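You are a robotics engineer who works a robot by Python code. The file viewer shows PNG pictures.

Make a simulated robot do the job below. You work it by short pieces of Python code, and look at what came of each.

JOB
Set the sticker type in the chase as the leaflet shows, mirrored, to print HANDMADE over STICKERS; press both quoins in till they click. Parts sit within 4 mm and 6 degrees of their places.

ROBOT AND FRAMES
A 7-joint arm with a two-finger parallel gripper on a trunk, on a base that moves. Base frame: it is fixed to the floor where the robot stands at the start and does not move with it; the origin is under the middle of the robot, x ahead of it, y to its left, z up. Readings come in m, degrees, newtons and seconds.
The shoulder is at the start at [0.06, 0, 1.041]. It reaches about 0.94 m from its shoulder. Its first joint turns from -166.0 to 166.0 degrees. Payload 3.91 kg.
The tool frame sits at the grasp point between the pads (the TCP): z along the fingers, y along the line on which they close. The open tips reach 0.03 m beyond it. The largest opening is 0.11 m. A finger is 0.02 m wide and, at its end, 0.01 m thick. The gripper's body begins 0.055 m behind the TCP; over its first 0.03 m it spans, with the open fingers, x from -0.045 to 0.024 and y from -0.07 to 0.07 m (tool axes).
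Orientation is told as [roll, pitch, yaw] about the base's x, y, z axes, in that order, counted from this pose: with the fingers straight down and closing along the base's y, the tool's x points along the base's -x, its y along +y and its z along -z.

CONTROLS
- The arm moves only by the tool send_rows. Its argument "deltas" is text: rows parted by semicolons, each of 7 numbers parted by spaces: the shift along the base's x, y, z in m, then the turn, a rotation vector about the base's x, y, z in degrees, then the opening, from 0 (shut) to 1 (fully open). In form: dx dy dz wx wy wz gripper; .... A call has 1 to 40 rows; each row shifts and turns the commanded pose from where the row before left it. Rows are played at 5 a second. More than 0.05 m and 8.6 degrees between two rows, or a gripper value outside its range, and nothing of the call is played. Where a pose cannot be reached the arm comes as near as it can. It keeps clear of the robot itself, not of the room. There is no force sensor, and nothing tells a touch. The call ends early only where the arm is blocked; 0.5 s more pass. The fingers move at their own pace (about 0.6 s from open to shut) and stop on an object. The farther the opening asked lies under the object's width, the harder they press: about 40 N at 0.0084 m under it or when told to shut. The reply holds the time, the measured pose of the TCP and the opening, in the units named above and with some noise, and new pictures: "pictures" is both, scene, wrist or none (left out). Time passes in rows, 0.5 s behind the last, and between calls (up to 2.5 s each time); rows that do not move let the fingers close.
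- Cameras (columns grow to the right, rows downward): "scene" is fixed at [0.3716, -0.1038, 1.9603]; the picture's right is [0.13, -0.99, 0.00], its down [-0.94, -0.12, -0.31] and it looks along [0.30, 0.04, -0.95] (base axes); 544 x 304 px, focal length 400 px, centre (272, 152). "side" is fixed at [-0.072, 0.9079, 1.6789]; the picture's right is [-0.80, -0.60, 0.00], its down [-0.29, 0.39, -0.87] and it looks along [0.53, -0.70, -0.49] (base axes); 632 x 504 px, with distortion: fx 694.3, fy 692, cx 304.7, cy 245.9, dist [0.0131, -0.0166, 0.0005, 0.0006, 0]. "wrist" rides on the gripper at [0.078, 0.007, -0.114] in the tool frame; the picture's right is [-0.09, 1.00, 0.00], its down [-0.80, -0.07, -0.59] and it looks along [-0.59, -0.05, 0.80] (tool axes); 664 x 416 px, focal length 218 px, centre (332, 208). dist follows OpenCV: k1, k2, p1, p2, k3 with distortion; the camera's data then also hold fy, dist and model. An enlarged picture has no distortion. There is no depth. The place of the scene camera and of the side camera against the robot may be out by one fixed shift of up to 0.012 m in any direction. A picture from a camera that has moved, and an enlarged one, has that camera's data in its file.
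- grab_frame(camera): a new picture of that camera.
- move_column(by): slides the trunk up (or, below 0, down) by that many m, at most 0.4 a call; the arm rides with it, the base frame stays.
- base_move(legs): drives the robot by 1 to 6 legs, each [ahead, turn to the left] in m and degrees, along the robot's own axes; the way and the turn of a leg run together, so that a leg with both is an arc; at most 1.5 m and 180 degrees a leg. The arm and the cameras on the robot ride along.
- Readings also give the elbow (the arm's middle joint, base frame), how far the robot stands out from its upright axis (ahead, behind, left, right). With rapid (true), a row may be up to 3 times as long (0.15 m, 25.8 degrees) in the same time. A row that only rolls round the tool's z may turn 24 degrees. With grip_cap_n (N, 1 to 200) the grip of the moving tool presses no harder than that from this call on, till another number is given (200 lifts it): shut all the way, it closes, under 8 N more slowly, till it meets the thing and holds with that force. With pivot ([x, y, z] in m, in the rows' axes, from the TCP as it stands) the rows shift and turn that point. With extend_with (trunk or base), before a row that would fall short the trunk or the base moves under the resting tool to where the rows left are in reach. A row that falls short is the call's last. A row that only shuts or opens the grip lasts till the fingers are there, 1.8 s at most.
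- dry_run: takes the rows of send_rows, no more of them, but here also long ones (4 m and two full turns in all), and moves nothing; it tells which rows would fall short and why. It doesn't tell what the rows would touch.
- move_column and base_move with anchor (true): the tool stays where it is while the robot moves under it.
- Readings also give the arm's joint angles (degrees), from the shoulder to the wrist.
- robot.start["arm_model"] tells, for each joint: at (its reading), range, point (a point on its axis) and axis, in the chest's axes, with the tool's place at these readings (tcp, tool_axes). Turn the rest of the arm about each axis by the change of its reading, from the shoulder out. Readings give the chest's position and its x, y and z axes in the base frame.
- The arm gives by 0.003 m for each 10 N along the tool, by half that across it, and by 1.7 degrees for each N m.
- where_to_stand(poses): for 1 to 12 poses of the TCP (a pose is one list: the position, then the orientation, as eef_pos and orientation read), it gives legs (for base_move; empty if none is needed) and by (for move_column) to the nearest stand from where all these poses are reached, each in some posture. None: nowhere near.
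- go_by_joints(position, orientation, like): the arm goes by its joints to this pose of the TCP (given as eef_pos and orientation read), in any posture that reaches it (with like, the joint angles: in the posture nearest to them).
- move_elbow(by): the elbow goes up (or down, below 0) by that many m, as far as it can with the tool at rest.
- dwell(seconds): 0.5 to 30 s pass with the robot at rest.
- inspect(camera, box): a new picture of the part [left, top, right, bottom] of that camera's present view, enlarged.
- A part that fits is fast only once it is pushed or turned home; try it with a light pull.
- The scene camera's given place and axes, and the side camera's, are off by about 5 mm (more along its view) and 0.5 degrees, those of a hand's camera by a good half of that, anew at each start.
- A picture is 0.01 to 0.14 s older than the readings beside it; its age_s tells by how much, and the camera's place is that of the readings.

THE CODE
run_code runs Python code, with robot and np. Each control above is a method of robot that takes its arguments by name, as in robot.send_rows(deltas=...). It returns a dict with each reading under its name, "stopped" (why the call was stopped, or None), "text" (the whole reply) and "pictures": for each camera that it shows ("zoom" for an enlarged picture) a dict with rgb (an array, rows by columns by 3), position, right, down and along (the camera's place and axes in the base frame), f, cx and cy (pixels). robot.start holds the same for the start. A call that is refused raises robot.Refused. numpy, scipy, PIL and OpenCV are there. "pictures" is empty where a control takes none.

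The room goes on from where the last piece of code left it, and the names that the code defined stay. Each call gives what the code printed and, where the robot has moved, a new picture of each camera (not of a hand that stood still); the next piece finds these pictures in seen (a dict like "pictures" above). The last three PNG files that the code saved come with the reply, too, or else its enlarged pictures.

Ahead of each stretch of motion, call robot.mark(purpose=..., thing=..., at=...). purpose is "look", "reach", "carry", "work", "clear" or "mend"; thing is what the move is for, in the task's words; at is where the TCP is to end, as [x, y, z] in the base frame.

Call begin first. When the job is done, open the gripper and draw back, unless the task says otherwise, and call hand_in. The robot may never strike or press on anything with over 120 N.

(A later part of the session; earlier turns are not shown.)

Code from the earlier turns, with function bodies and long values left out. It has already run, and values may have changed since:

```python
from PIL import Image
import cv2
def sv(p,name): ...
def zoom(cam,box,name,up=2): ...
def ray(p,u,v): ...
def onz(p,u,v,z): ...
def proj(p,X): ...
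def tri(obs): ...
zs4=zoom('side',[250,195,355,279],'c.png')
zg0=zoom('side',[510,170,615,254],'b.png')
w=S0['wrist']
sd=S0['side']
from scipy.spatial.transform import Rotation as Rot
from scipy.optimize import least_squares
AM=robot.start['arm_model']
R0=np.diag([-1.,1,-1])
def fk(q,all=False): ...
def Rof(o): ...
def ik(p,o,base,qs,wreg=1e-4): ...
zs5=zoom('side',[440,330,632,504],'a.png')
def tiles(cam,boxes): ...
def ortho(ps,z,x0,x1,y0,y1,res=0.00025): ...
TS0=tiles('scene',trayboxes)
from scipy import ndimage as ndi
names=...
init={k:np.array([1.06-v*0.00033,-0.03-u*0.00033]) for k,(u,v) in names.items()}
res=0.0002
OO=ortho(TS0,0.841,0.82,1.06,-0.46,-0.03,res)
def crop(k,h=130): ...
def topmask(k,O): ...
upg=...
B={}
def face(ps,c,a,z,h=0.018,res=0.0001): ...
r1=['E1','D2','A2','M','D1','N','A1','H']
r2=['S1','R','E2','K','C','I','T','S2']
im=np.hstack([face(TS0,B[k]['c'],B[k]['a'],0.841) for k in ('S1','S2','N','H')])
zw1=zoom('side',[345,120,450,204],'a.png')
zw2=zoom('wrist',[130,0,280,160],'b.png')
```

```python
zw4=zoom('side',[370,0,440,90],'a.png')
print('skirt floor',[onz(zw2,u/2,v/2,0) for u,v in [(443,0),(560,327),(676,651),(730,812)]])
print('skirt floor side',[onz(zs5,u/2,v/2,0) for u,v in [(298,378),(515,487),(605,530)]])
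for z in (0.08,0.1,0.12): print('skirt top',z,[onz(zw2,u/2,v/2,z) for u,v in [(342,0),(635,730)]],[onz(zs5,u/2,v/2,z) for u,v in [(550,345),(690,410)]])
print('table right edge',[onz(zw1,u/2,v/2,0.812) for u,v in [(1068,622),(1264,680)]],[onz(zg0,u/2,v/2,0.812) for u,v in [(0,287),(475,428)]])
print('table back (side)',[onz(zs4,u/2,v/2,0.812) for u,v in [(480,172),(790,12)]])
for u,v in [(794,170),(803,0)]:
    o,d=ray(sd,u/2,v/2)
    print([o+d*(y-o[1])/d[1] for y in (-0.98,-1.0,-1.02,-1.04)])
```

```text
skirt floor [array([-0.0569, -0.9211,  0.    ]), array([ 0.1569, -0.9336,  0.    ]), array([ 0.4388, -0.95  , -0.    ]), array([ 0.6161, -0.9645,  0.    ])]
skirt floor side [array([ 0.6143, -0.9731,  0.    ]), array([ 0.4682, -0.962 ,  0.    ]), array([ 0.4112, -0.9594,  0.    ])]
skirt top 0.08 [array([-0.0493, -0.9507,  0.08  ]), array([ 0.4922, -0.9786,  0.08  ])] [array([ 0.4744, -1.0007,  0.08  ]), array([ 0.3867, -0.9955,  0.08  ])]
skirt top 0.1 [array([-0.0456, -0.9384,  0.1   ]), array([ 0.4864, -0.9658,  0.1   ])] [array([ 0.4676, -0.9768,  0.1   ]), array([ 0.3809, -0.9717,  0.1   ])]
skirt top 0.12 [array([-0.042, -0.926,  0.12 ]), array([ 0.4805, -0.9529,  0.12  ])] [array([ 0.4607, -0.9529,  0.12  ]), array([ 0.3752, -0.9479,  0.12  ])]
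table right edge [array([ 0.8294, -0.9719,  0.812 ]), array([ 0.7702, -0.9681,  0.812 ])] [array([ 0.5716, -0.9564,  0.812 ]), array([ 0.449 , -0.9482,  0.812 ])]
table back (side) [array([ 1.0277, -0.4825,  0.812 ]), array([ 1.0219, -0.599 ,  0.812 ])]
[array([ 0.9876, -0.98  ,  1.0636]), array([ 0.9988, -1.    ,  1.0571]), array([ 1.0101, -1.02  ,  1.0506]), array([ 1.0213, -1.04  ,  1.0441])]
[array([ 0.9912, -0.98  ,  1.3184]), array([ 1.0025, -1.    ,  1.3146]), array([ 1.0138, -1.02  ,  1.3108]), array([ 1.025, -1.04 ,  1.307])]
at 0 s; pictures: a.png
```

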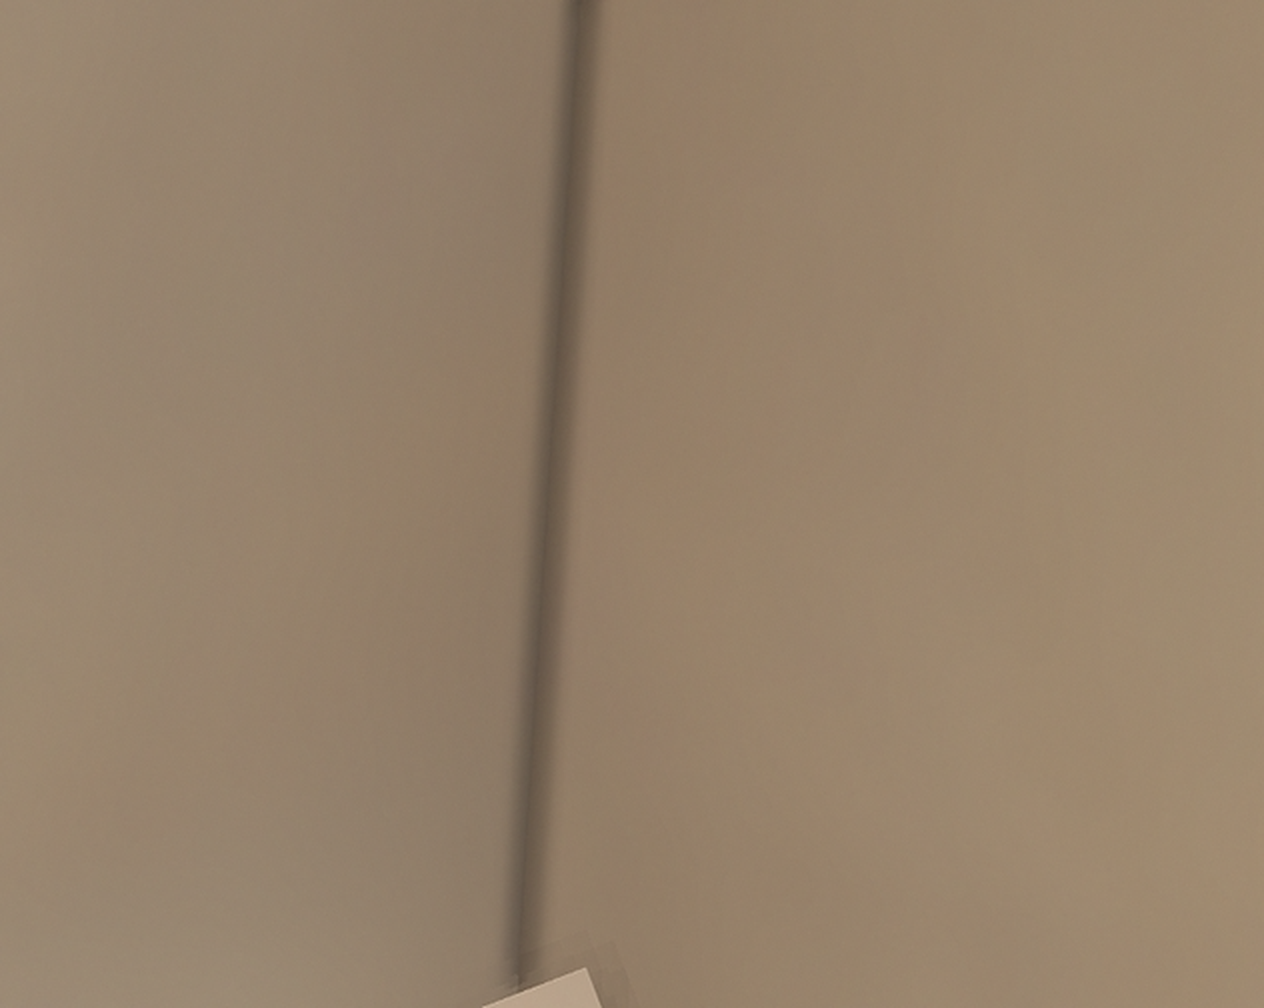

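```python
rs=[robot.grab_frame(camera='wrist') for i in range(12)]
print(rs[0].keys())
for r in rs[:6]: print(r.get('clock'),r.get('eef_pos'),r.get('orientation'),r.get('opening'),r['pictures']['wrist']['position'],r['pictures']['wrist']['along'])
zf1=zoom('wrist',[180,150,290,250],'a.png')
zf2=zoom('wrist',[390,140,500,240],'b.png')
zg1=zoom('side',[520,90,632,200],'c.png')
```

```text
dict_keys(['stopped', 'text', 'taken', 'pictures'])
None None None None [ 0.1587 -0.2459  1.2214] [ 0.591  -0.0514 -0.805 ]
None None None None [ 0.1587 -0.2459  1.2214] [ 0.591  -0.0514 -0.805 ]
None None None None [ 0.1587 -0.2459  1.2214] [ 0.591  -0.0514 -0.805 ]
None None None None [ 0.1587 -0.2459  1.2214] [ 0.591  -0.0514 -0.805 ]
None None None None [ 0.1587 -0.2459  1.2214] [ 0.591  -0.0514 -0.805 ]
None None None None [ 0.1587 -0.2459  1.2214] [ 0.591  -0.0514 -0.805 ]
at 0 s; pictures: a.png, b.png, c.png
```

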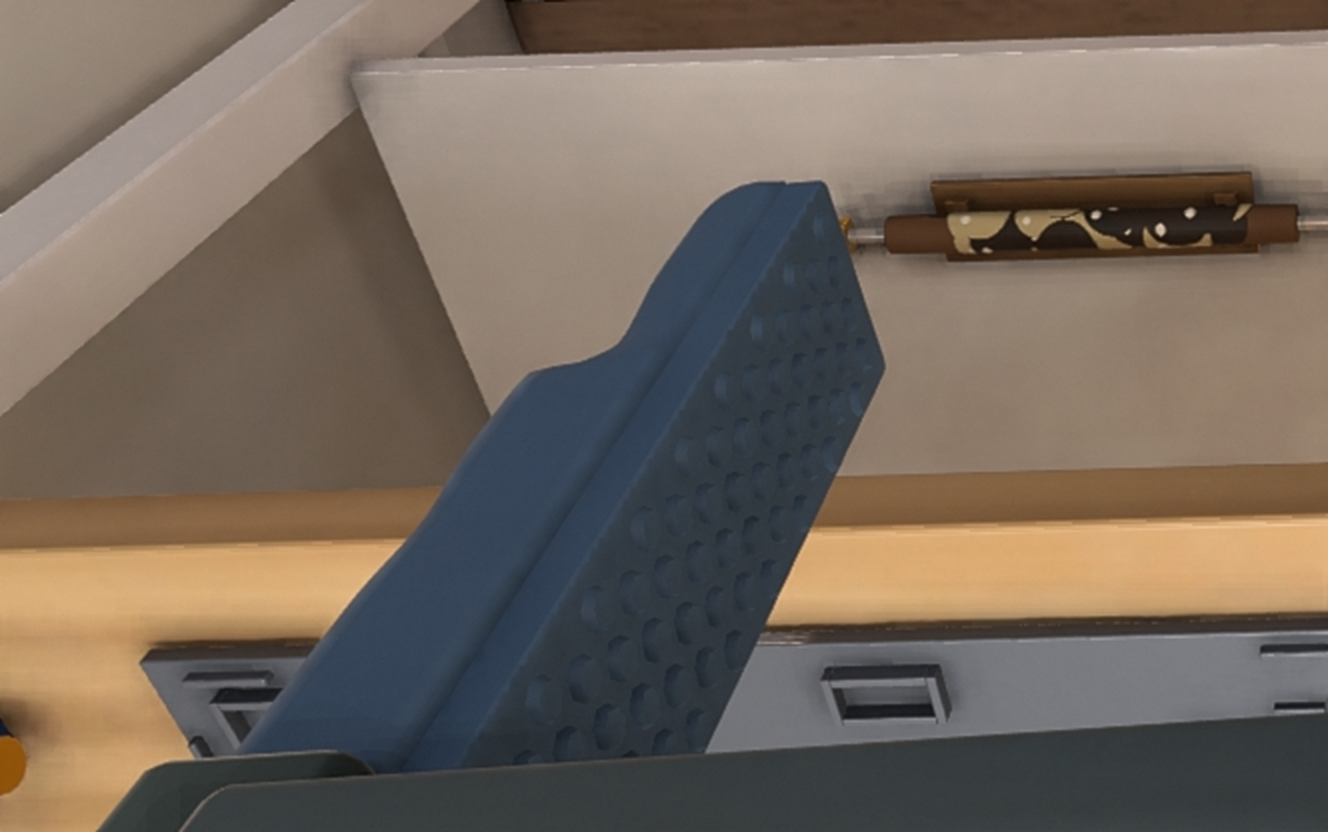

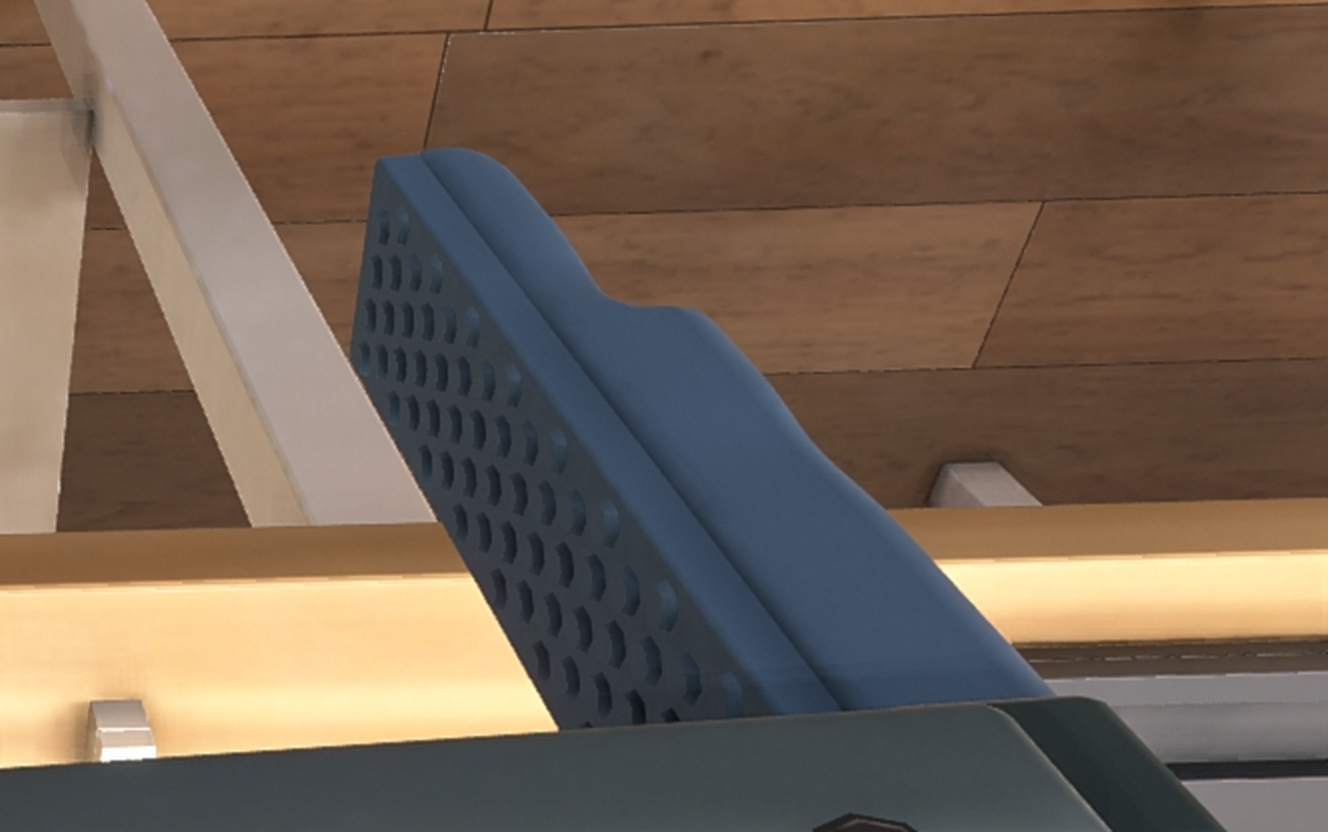

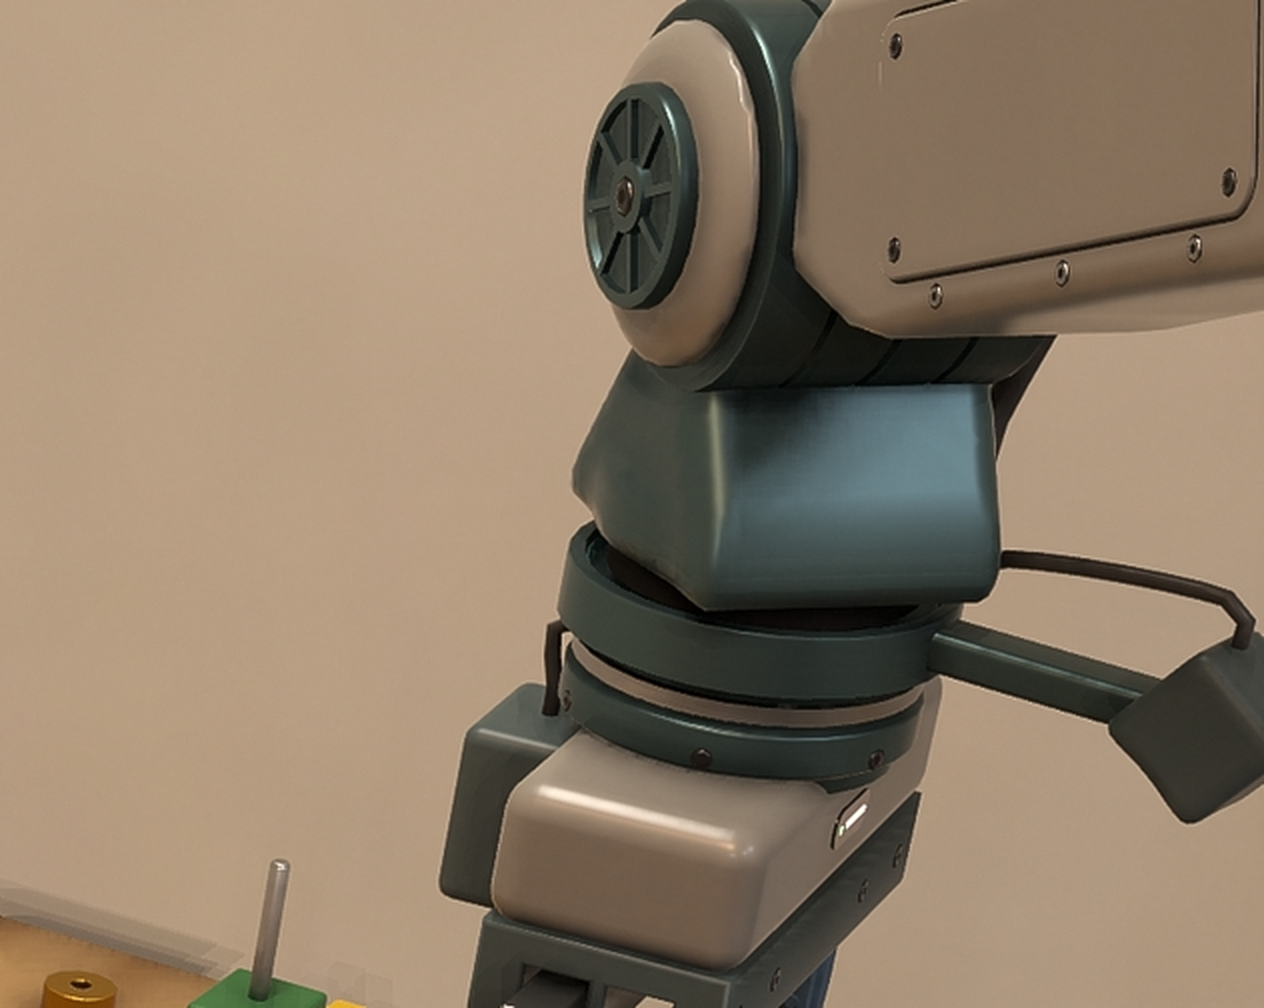

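```python
Tp0=np.array(robot.start['chest position'])+np.array(AM['tcp']);print(Tp0)
Rw=np.stack([w['right'],w['down'],w['along']],1)
RCT=R0.T@Rw; PCT=R0.T@(w['position']-Tp0); print(RCT,PCT)
def toolcam(p): 
    q=dict(p);q.update(position=PCT,right=RCT[:,0],down=RCT[:,1],along=RCT[:,2]);return q
def onax(p,u,v,ax,val):
    o,d=ray(p,u,v);return o+d*(val-o[ax])/d[ax]
a,b=toolcam(zf1),toolcam(zf2)
print('L',onax(a,822/2,181/2,1,-0.055),onax(a,886/2,368/2,1,-0.055),onax(a,465/2,767/2,1,-0.055),onax(a,706/2,752/2,1,-0.055))
print('R',onax(b,378/2,158/2,1,0.055),onax(b,349/2,355/2,1,0.055),onax(b,765/2,715/2,1,0.055),onax(b,560/2,728/2,1,0.055))
print('L z',onax(a,822/2,181/2,2,0.03),onax(a,886/2,368/2,2,0.03),onax(a,730/2,187/2,2,0.03))
print('R z',onax(b,378/2,158/2,2,0.03),onax(b,349/2,355/2,2,0.03),onax(b,485/2,152/2,2,0.03))
print('step',onax(a,528/2,374/2,0,0.01),onax(b,700/2,310/2,0,0.01))
wt=toolcam(w)
print('rail',[onax(wt,u/2,v/2,0,0.024) for u,v in [(362,487),(975,449),(298,573),(1044,537)]])
print('housing',[onax(wt,u/2,v/2,0,0.02) for u,v in [(160,790),(1210,770),(300,595),(1045,560)]])
print('side tips',proj(zg0,Tp0+np.array([[0.01,0.055,-0.03],[-0.01,0.055,-0.03],[0.01,-0.055,-0.03],[-0.01,-0.055,-0.03],[0.01,0.065,-0.03],[-0.01,0.065,-0.03]]))*2)
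```

```text
[ 0.2365 -0.2536  1.1068]
[[-0.0876 -0.8019 -0.591 ]
 [ 0.9961 -0.0709 -0.0514]
 [-0.0006 -0.5932  0.805 ]] [ 0.0778  0.0077 -0.1146]
L [ 0.0103 -0.055   0.0285] [-0.0094 -0.055   0.0289] [ 0.0097 -0.055  -0.042 ] [-0.0098 -0.055  -0.0213]
R [0.0132 0.055  0.0225] [-0.0054  0.055   0.0231] [ 0.0128  0.055  -0.0451] [-0.005  0.055 -0.026]
L z [ 0.0096 -0.0557  0.03  ] [-0.0101 -0.0555  0.03  ] [ 0.0097 -0.0639  0.03  ]
R z [0.0096 0.0576 0.03  ] [-0.0096  0.0574  0.03  ] [0.0094 0.0666 0.03  ]
step [ 0.01   -0.0693 -0.    ] [0.01   0.0716 0.0001]
rail [array([ 0.024 , -0.0536, -0.0569]), array([ 0.024 ,  0.0569, -0.0574]), array([ 0.024 , -0.0532, -0.0751]), array([ 0.024 ,  0.0559, -0.0759])]
housing [array([ 0.02  , -0.0543, -0.1   ]), array([ 0.02  ,  0.0564, -0.1008]), array([ 0.02  , -0.0545, -0.0763]), array([ 0.02  ,  0.057 , -0.0769])]
side tips [[ 324.1273  933.9491]
 [ 456.7827  973.9551]
 [ 581.8169  661.163 ]
 [ 708.715   696.596 ]
 [ 299.0998  960.4429]
 [ 432.3007 1000.9079]]
at 0 s; pictures: none, as the robot has not moved
```

```python
def simlegs(legs,st=(0,0,0)):
    x,y,h=st;out=[]
    for d,t in legs:
        for i in range(50):
            hm=np.radians(h+t/100);x+=d/50*np.cos(hm);y+=d/50*np.sin(hm);h+=t/50;out.append((x,y,h))
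    return np.array(out)
def f(v):
    return simlegs([[0.04,-66],[v[0],0],[0.06,63],[v[1],0]])[-1,:2]-[0.25,-0.235]
v=least_squares(f,[0.2,0.1]).x;legs=[[0.04,-66],[round(v[0],3),0],[0.06,63],[round(v[1],3),0]];print(legs)
path=simlegs(legs)
def edge(y): return 0.4921+0.058*(y+0.0885)
m1=m2=9
for x,y,h in path:
    R=Rot.from_euler('z',h,degrees=True).as_matrix()[:2,:2]
    for c in [(0.17,0.26),(0.17,-0.14),(-0.15,0.26)]:
        p=R@c+[x,y];m1=min(m1,edge(p[1])-p[0])
    for c in [(0.53,-0.085),(0.532,-0.035)]:
        l=R.T@(np.array(c)-[x,y]);m2=min(m2,np.hypot(max(abs(l[0])-0.25,0),max(abs(l[1])-0.235,0)))
print(m1,m2)
base=(0.25,-0.235,-3,1.04)
for p,o in [((0.963,-0.42,0.86),(0,0,77)),((1.007,-0.096,0.86),(0,0,74)),((0.615,0.22,0.86),(0,0,-93)),((0.56,0.31,0.86),(0,0,87)),((0.56,0.1,0.86),(0,0,87)),((0.927,-0.128,0.96),(0,0,127))]:
    q,e=ik(p,o,base,np.array([0,40,0,70,0,70,0.]));print(q.round(0),round(e,4))
zz=zoom('side',[160,440,240,504],'a.png')
```

```text
[[0.04, -66], [np.float64(0.194), 0], [0.06, 63], [np.float64(0.092), 0]]
0.05947122440451896 0.021649593710062587
[ 19.  62.  15.  57. -15.  63. -85.] 0.0
[-11.  69.  11.  40. -11.  72. -59.] 0.0
[-76.  45. -24.  95.  24.  46. 131.] 0.0
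[-56.  51.  21.  81. -20.  52.  -8.] 0.0
[-36.  32.  25. 122. -25.  31. -11.] 0.0
[   2.   48.   28.   71.  -22.   67. -103.] 0.0
at 0 s; pictures: a.png
```

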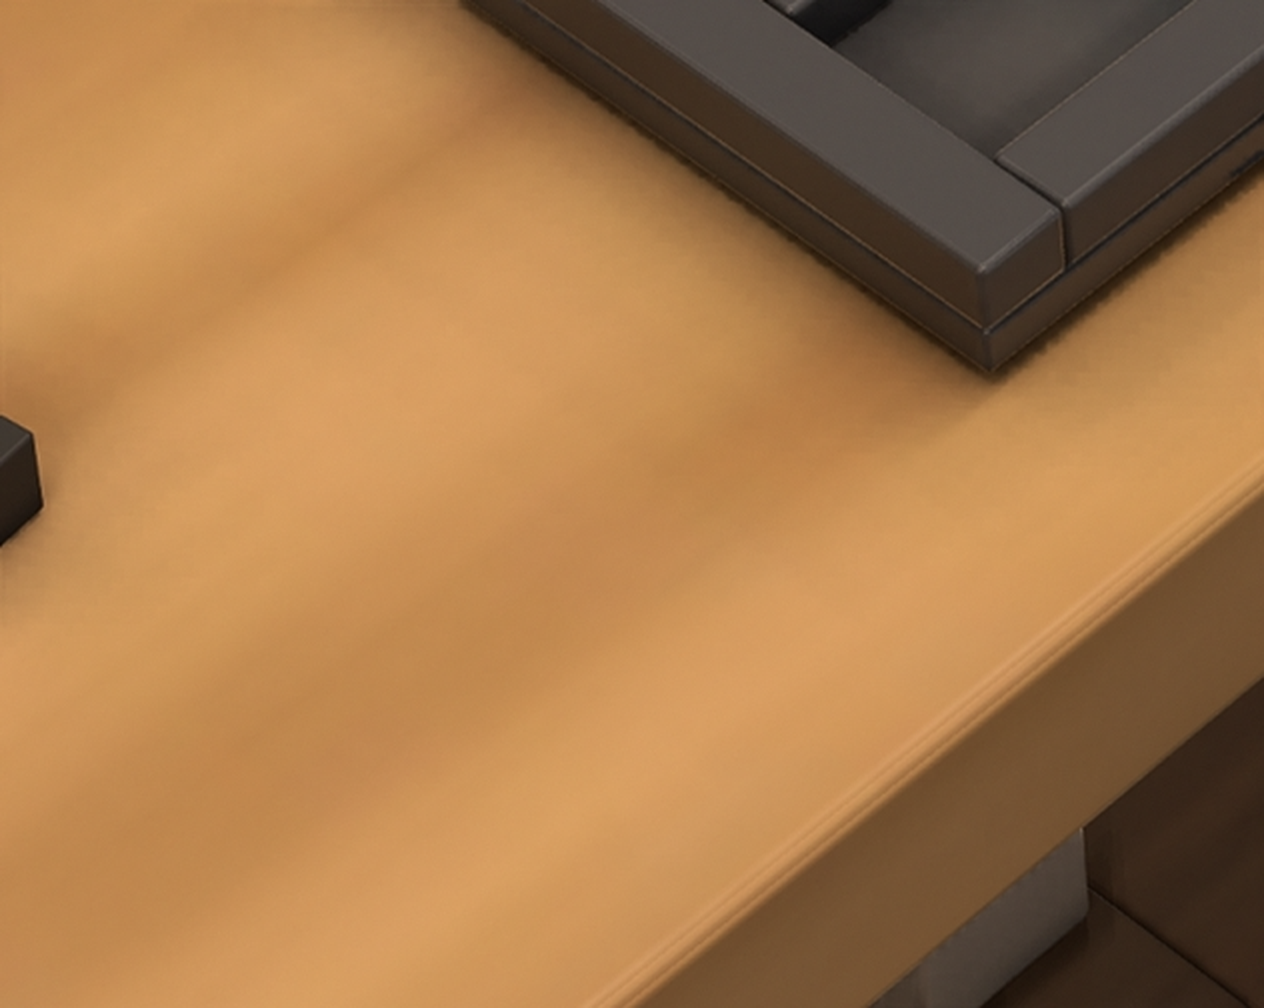

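```python
robot.mark(purpose='reach',thing='blue spacer',at=[0.47,-0.50,1.107])
r=robot.base_move(legs=[[0.04,-66],[0.194,0],[0.06,63]])
print(r['text'])
x,y,h=r['robot x, y, heading']
if r['stopped'] is None and abs(h+3)<5:
    r=robot.base_move(legs=[[round(0.247-x,3),0]]);print(r['text'])
```

```text
clock: 7.4
eef_pos: [0.3736, -0.5064, 1.1083]
orientation: [0.0, 0.0, -4.4]
opening: 0.1099
joint angles: [23.7, -10.9, -27.5, 123.8, -5.5, 66.1, -48.5]
elbow: [0.1715, -0.2367, 1.4188]
trunk travel left (down, up): [-0.486, 0.124]
robot x, y, heading: [0.1601, -0.235, -4.5]
stands out: [0.292, 0.258, 0.258, 0.324]
chest position: [0.1557, -0.2356, 1.0408]
chest axes: [[0.9971, -0.0767, -0.0001], [0.0767, 0.9971, 0.0001], [0.0, -0.0001, 1.0]]
clock: 8.7
eef_pos: [0.4617, -0.5134, 1.109]
orientation: [-0.1, 0.0, -4.3]
opening: 0.1099
joint angles: [23.7, -10.9, -27.5, 123.8, -5.5, 66.1, -48.5]
elbow: [0.2646, -0.2436, 1.4192]
trunk travel left (down, up): [-0.486, 0.124]
robot x, y, heading: [0.2396, -0.2439, -4.2]
stands out: [0.292, 0.25, 0.258, 0.324]
chest position: [0.245, -0.2416, 1.04]
chest axes: [[0.9971, -0.0756, -0.0004], [0.0756, 0.9971, 0.0], [0.0004, 0.0, 1.0]]
at 9 s; pictures: scene, wrist, side
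```

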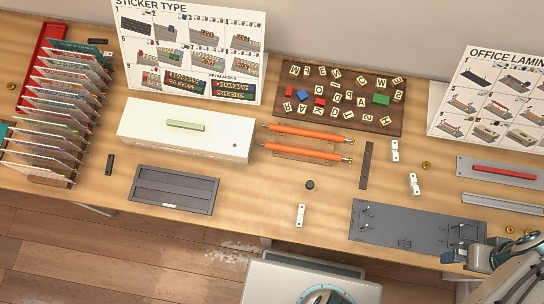

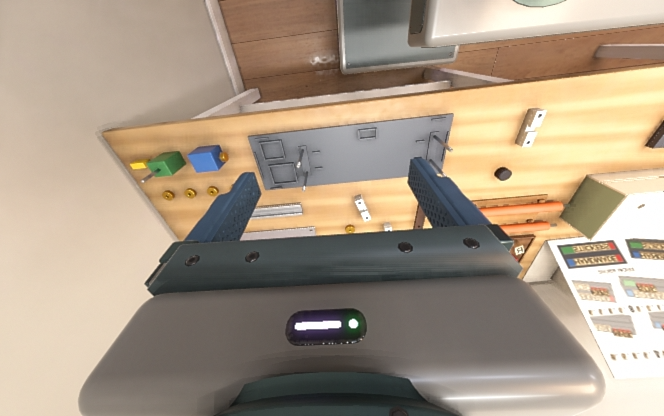

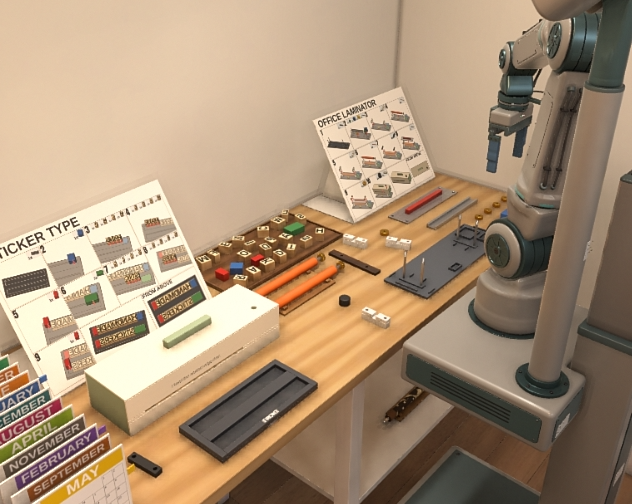

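```python
def campose(p):
    R=np.stack([p['right'],p['down'],p['along']],1);U,_,Vt=np.linalg.svd(R);R=U@Vt
    Rt=R@RCT.T;return np.array(p['position'])-Rt@PCT,Rt
U_,_,V_=np.linalg.svd(RCT);RCT=U_@V_
def eul(R): return Rot.from_matrix(R@R0.T).as_euler('xyz',degrees=True)
def fkw(r):
    a,R=fk(np.array(r['joint angles']));C=np.array(r['chest axes']).T
    return np.array(r['chest position'])+C@a,C@R
p,R=campose(seen['wrist']);print(p,eul(R)); p2,R2=fkw(r);print(p2,eul(R2),r['eef_pos'])
g=robot.grab_frame(camera='wrist')['pictures']['wrist'];p,R=campose(g);print(p,eul(R))
V={}
V['b1']=dict(r=r,full=g,tiles=tiles('wrist',[[235,100,346,169],[365,100,476,169],[470,95,581,164],[540,150,651,219],[553,215,664,284],[95,115,206,184]]))
zg2=zoom('side',[460,100,565,184],'a.png')
Image.fromarray(np.vstack([np.hstack([t['rgb'] for t in V['b1']['tiles'][i:i+2]]) for i in (0,2,4)])).save('b.png')
```

```text
[ 0.4603 -0.514   1.1073] [-0.0553  0.0106 -4.291 ]
[ 0.4613 -0.5123  1.1064] [ 0.0686  0.0968 -4.3654] [0.4617, -0.5134, 1.109]
[ 0.4603 -0.514   1.1073] [-0.0553  0.0106 -4.291 ]
at 9 s; pictures: a.png, b.png
```

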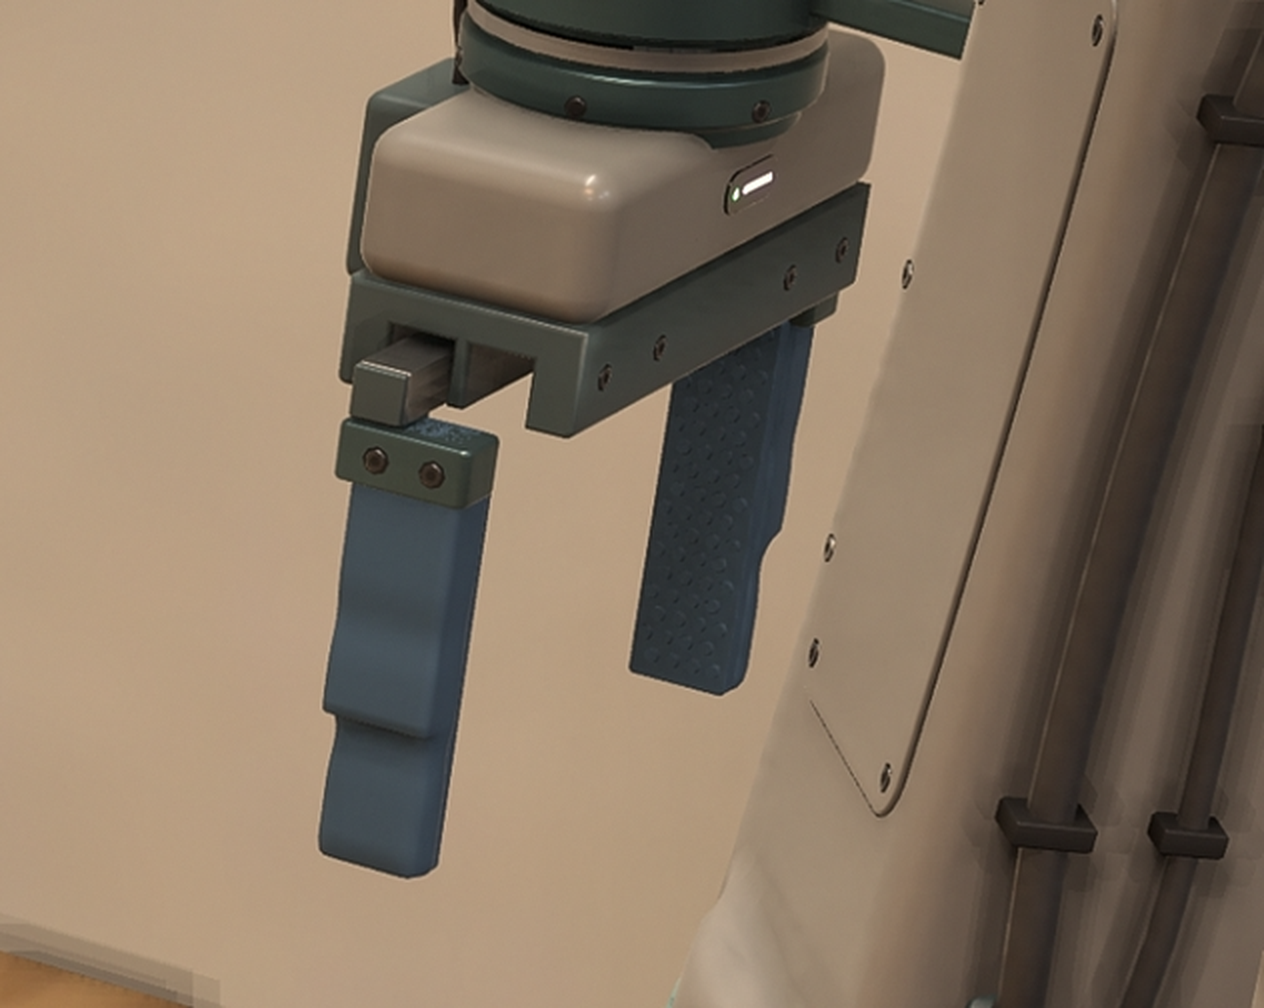

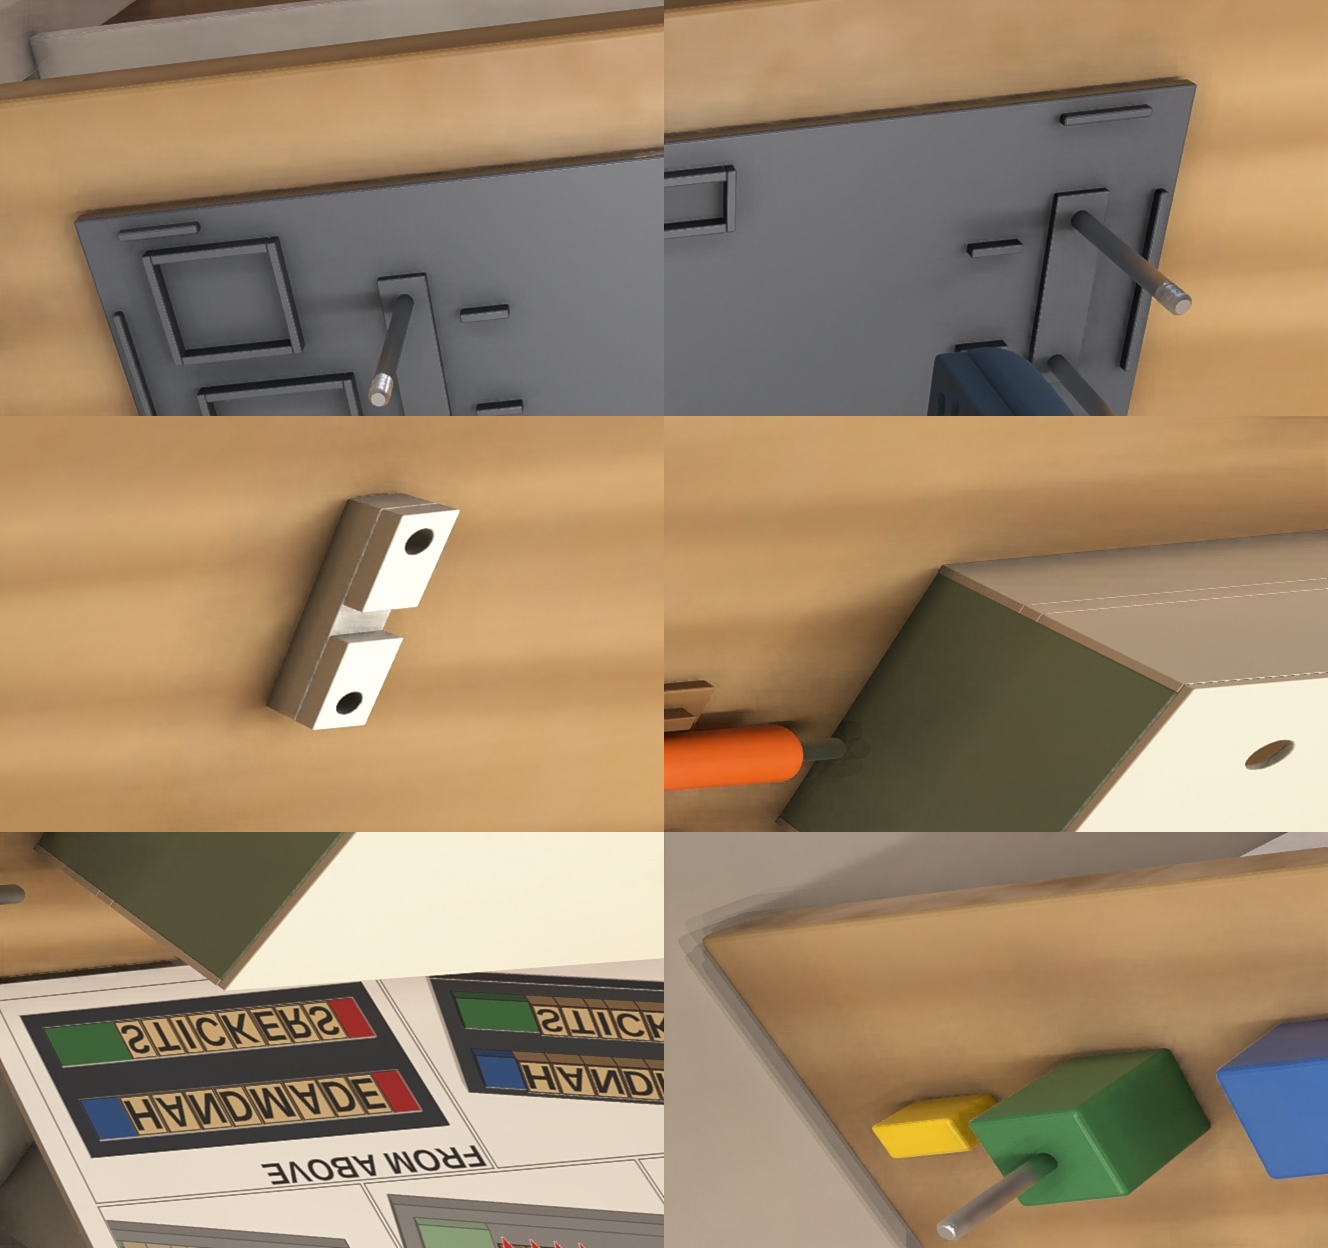

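```python
def rect(c,a,L,W):
    a=np.radians(a);u=np.array([np.cos(a),np.sin(a)]);v=np.array([-u[1],u[0]])
    return np.array([c+u*L/2*s+v*W/2*t for s,t in [(1,1),(1,-1),(-1,-1),(-1,1)]])
def pdist(P,Q):
    sep=-9
    for A,Bq in ((P,Q),(Q,P)):
        for i in range(4):
            e=A[(i+1)%4]-A[i];n=np.array([-e[1],e[0]])/np.linalg.norm(e)
            if (A.mean(0)-A[i])@n>0:n=-n
            sep=max(sep,((Bq-A[i])@n).min())
    return sep
B['S2']['a']=85.6-180;B['H']['a']=122.4
def clear(k,left,off,op=0.038):
    b=B[k];a=np.radians(b['a']);u=np.array([np.cos(a),np.sin(a)]);v=np.array([-u[1],u[0]])
    out=[]
    for s in (1,-1):
        F=rect(b['c']+v*off+s*u*(op/2+0.005),b['a'],0.01,0.02)
        d=min((pdist(F,rect(B[j]['c'],B[j]['a'],0.03,B[j]['W']+0.0008)),j) for j in left if j!=k)
        out.append('%s %.1f'%(d[1],d[0]*1e3))
    return out
order=['blue','H','A1','N','D1','M','A2','D2','E2','Q1','green','S1','T','I','C','K','E1','R','S2','Q2']
left=list(B)
for k in order:
    off=max(0,0.012-(B[k]['W']+0.0008)/2)
    print(k,'off %.1f'%(off*1e3),clear(k,left,off));left.remove(k)
```

```text
blue off 0.0 ['Q1 7.6', 'A2 4.4']
H off 1.1 ['S2 11.3', 'green 32.2']
A1 off 0.6 ['P 15.4', 'S2 9.9']
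N off 1.3 ['E1 12.9', 'I 4.0']
D1 off 1.8 ['I 3.8', 'D2 3.7']
M off 0.0 ['F 22.9', 'F 13.6']
A2 off 0.6 ['R 17.4', 'Q2 21.6']
D2 off 1.8 ['T 22.7', 'T 19.4']
E2 off 3.3 ['S1 40.3', 'W 2.9']
Q1 off 3.0 ['F 34.4', 'R 8.3']
green off 0.0 ['W 10.4', 'S2 32.5']
S1 off 2.6 ['W 36.4', 'W 37.6']
T off 2.0 ['K 47.6', 'S2 12.3']
I off 5.5 ['O 5.1', 'P 9.4']
C off 1.6 ['W 18.1', 'P 48.6']
K off 0.8 ['Q2 13.5', 'Q2 14.8']
E1 off 3.0 ['O 23.8', 'F 28.4']
R off 2.1 ['Q2 72.1', 'Q2 76.1']
S2 off 2.5 ['P 75.3', 'P 36.5']
Q2 off 3.0 ['O 12.5', 'O 19.6']
at 9 s; pictures: none, as the robot has not moved
```

```python
from scipy.interpolate import CubicSpline, PchipInterpolator
# commanded state: x,y,z, yaw, lean (about tool closing axis, + = top toward the camera side), opening in m
CS=np.array([0.4608,-0.5135,1.107,-4.3,0.0,0.11])
def Rcs(s): return Rot.from_euler('z',s[3],degrees=True).as_matrix()@Rot.from_euler('y',-s[4],degrees=True).as_matrix()@R0
def rows_from(states,start=None):
    prev=CS if start is None else start;out=[]
    for s in states:
        wv=Rot.from_matrix(Rcs(s)@Rcs(prev).T).as_rotvec(degrees=True)
        out.append('%.6f %.6f %.6f %.4f %.4f %.4f %.4f'%(*(s[:3]-prev[:3]),*wv,np.clip(s[5]/0.11,0,1)));prev=s
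    return '; '.join(out)
def plan(wps,vmax=0.042,wmax=8.0,acc=0.3,start=None):
    P=np.array([CS if start is None else start]+[np.array(x,float) for x in wps])
    def cost(D): return np.maximum(np.linalg.norm(D[:,:3],axis=1)/vmax,np.hypot(D[:,3],D[:,4])/wmax)
    t=np.r_[0,np.cumsum(np.maximum(cost(np.diff(P,axis=0)),1e-3)**0.75)]
    Q=PchipInterpolator(t,P)(np.linspace(0,t[-1],800))
    s=np.r_[0,np.cumsum(cost(np.diff(Q,axis=0))+1e-9)];L=s[-1]
    vv=np.minimum(1,np.sqrt(2*acc*np.maximum(np.minimum(s,L-s),1e-4)));tt=np.r_[0,np.cumsum(np.diff(s)/((vv[1:]+vv[:-1])/2))]
    n=max(1,int(np.ceil(tt[-1])));ti=np.linspace(0,tt[-1],n+1)[1:]
    return [np.array([np.interp(x,tt,Q[:,j]) for j in range(6)]) for x in ti]
LOG=[]
def send(states,**kw):
    global CS,last
    assert len(states)<=40,len(states)
    last=robot.send_rows(deltas=rows_from(states),**kw);CS=np.array(states[-1]);
    g=robot.grab_frame(camera='wrist')['pictures']['wrist'];p,R=campose(g)
    e=Rot.from_matrix(R@Rcs(CS).T).as_rotvec(degrees=True)
    LOG.append((CS.copy(),p,R,last));last['wrist']=g
    print('n',len(states),'t',last['clock'],'stop',last['stopped'],'cmd',CS,'\n  cam-cmd mm',((p-CS[:3])*1e3).round(2),'deg',e.round(2),'eef-cmd',((np.array(last['eef_pos'])-CS[:3])*1e3).round(1),'open',last['opening'],'q',last['joint angles'],'chest z',last['chest position'][2])
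    return last
def go(*wps,kw={},**pk): return send(plan(wps,**pk),**kw)
def dry(*wps,**pk): print(robot.dry_run(deltas=rows_from(plan(wps,**pk)))['text'])
w1=[0.83,-0.215,1.03,-42,0,0.06]
dry(w1,[0.915,-0.14,0.96,-53,0,0.04],[0.927,-0.128,0.86,-53,0,0.04])
robot.mark(purpose='reach',thing='blue spacer',at=[0.927,-0.128,0.856])
go(w1)
```

```text
every row is in reach
n 15 t 12.2 stop None cmd [  0.83   -0.215   1.03  -42.      0.      0.06 ] 
  cam-cmd mm [-0.97  0.01 -0.73] deg [-0.14 -0.25 -0.03] eef-cmd [ 0.8  1.1 -1.2] open 0.0597 q [-6.7, 26.0, 1.7, 92.1, -0.9, 61.7, 46.2] chest z 1.04
at 12 s; pictures: scene, wrist, side
```

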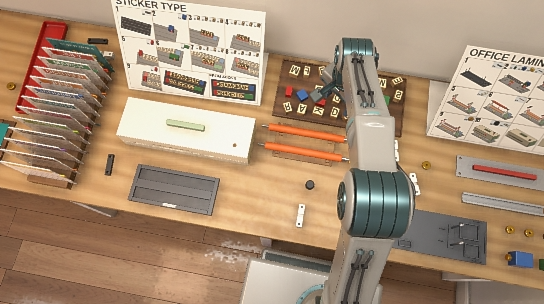

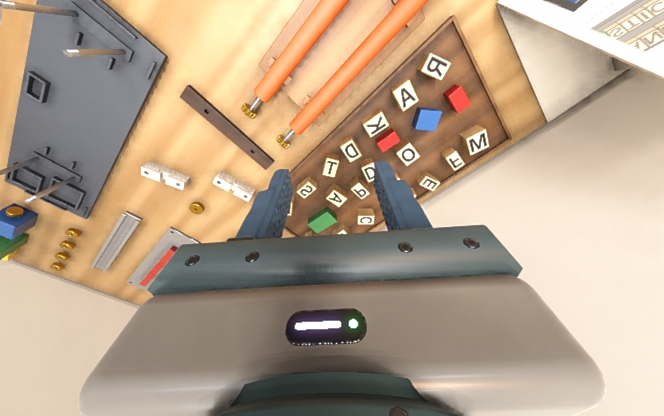

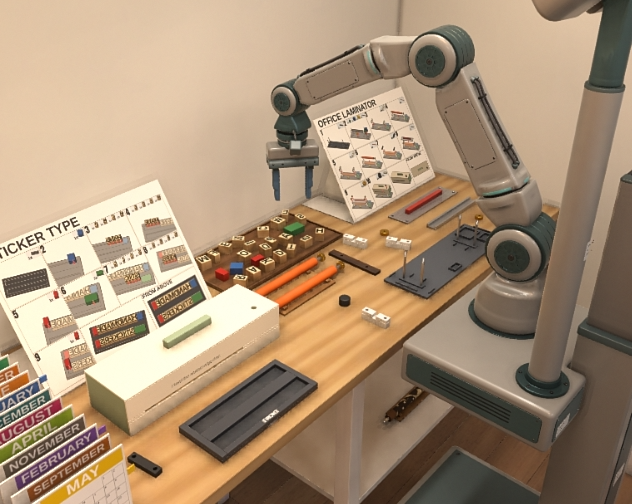

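```python
def wtiles(x0,y0,x1,y1,w=111,h=69.5):
    nx=max(1,int(np.ceil((x1-x0-6)/(w-6))));ny=max(1,int(np.ceil((y1-y0-6)/(h-6))))
    xs=np.linspace(x0,x1-w,nx) if nx>1 else [(x0+x1-w)/2];ys=np.linspace(y0,y1-h,ny) if ny>1 else [(y0+y1-h)/2]
    return tiles('wrist',[[float(np.clip(x,0,664-w)),float(np.clip(y,0,416-h)),float(np.clip(x,0,664-w)+w),float(np.clip(y,0,416-h)+h)] for y in ys for x in xs])
V['t1']=dict(r=last,cs=CS.copy(),full=last['wrist'],tiles=wtiles(0,0,545,250))
print(len(V['t1']['tiles']),{k:v for k,v in V['t1']['tiles'][0].items() if k!='rgb'})
O=ortho(V['t1']['tiles'],0.841,0.82,1.06,-0.46,-0.03,0.00033)
O2=O.copy()
def drawB(O,x1,y1,res,Bd):
    for k,b in Bd.items():
        P=rect(b['c'],b['a'],b['L'],b['W']);pts=np.stack([(y1-P[:,1])/res,(x1-P[:,0])/res],-1)
        cv2.polylines(O,[(pts*16).astype(np.int32)],True,(0,255,0),1,cv2.LINE_AA,4)
drawB(O2,1.06,-0.03,0.00033,B)
Image.fromarray(O2).save('a.png')
zg3=zoom('side',[240,130,345,214],'b.png')
```

```text
24 {'position': array([ 0.7759, -0.1569,  1.1435]), 'right': array([0.732 , 0.6812, 0.0022]), 'down': array([ 0.5456, -0.5881,  0.5971]), 'along': array([ 0.408 , -0.4359, -0.8022]), 'f': 1304.3, 'cx': 1986.0, 'cy': 1244.3, 'age_s': 0.018}
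at 12 s; pictures: a.png, b.png
```

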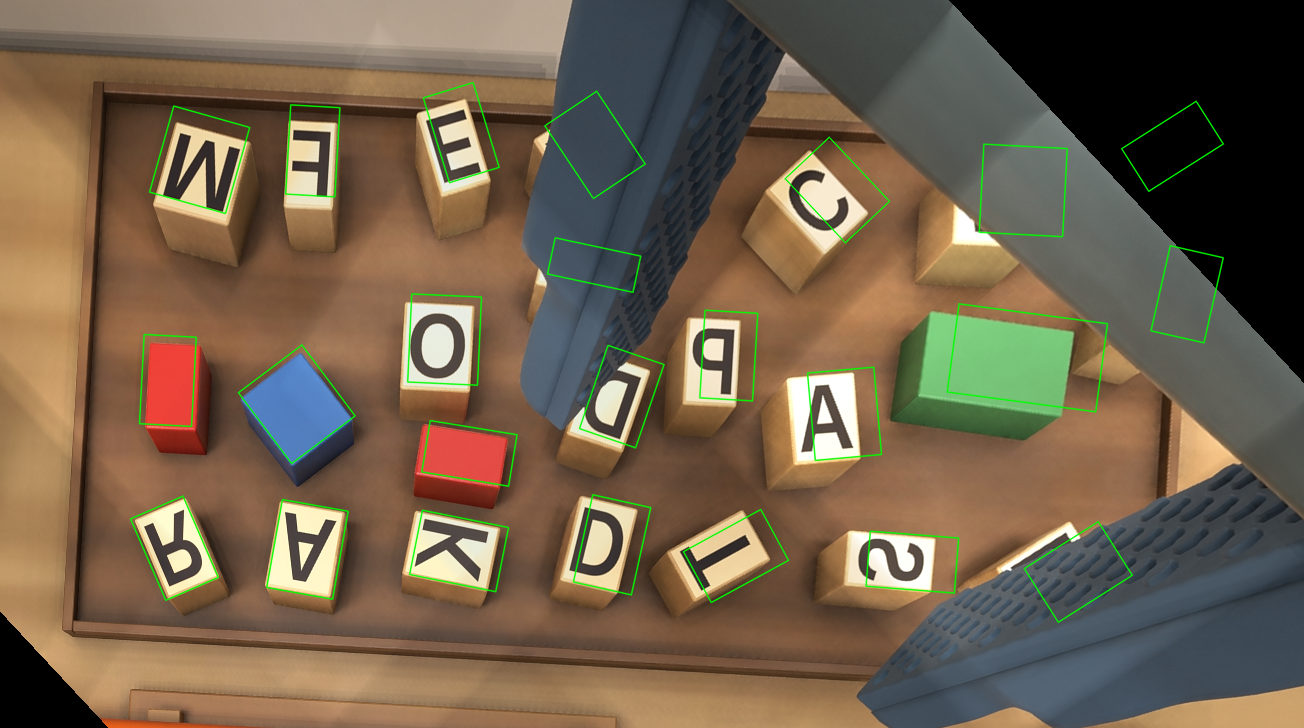

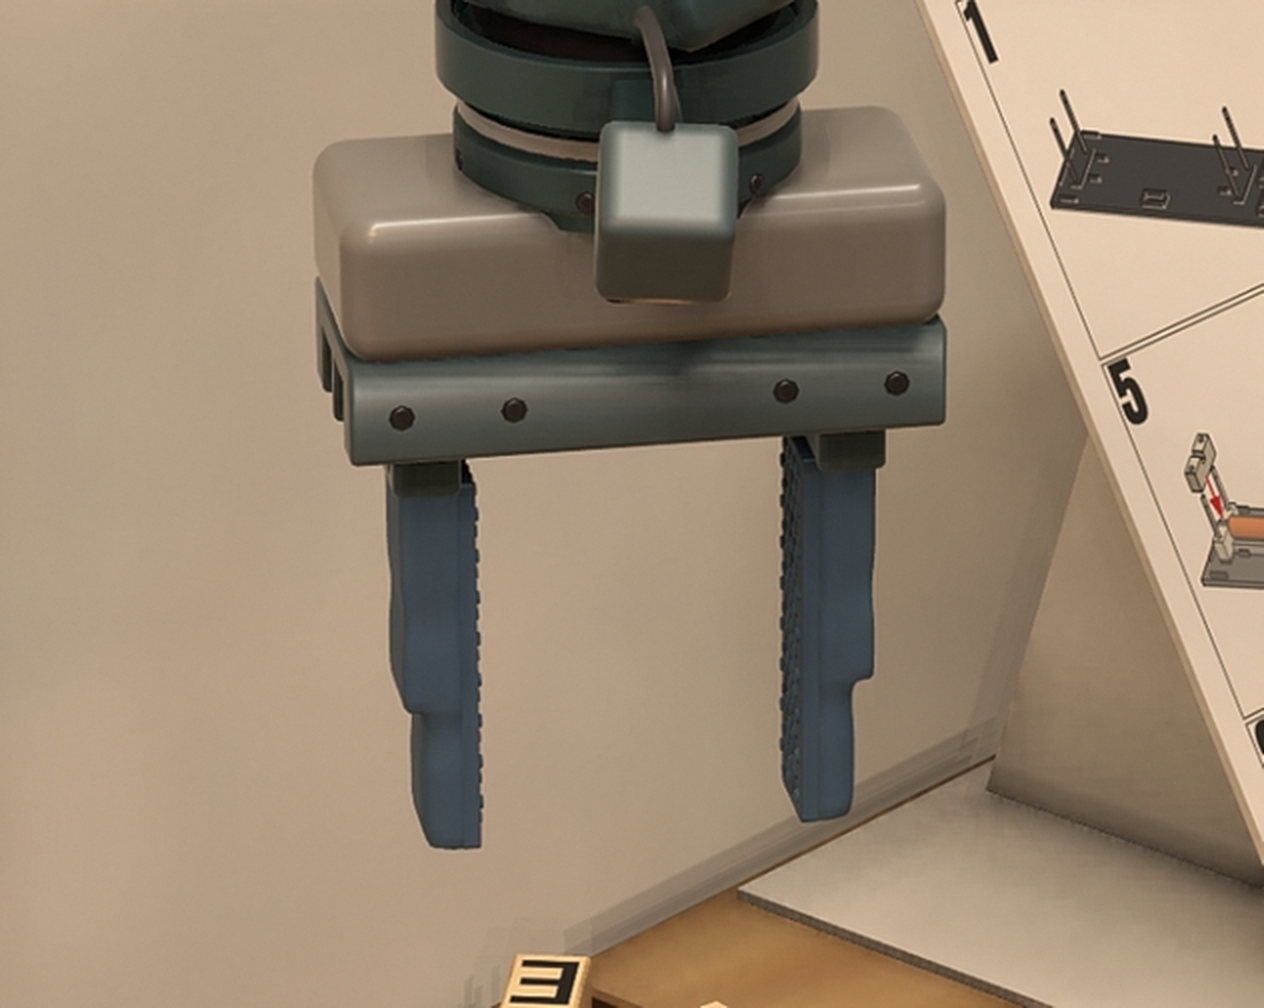

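```python
print('leaflet corner',onz(V['t1']['full'],498,3,0.80),onz(V['t1']['full'],546,122,0.80))
go([0.915,-0.14,0.95,-53,0,0.04],[0.932,-0.127,0.895,-53,0,0.038])
V['t2']=dict(r=last,cs=CS.copy(),full=last['wrist'],tiles=wtiles(60,0,600,250))
O=ortho(V['t2']['tiles'],0.829,0.82,1.06,-0.46,-0.03,0.00033)
drawB(O,1.06,-0.03,0.00033,B);Image.fromarray(O).save('a.png')
zg4=zoom('side',[190,200,295,284],'b.png')
```

```text
leaflet corner [0.89   0.0035 0.8   ] [ 1.0782 -0.0027  0.8   ]
n 9 t 14.5 stop None cmd [  0.932  -0.127   0.895 -53.      0.      0.038] 
  cam-cmd mm [-0.24  0.85 -0.46] deg [-0.25 -0.21 -0.11] eef-cmd [0.9 1.4 0.5] open 0.039 q [-15.6, 51.4, -0.5, 69.7, 0.3, 58.8, 64.0] chest z 1.04
at 14 s; pictures: scene, wrist, side, a.png, b.png
```

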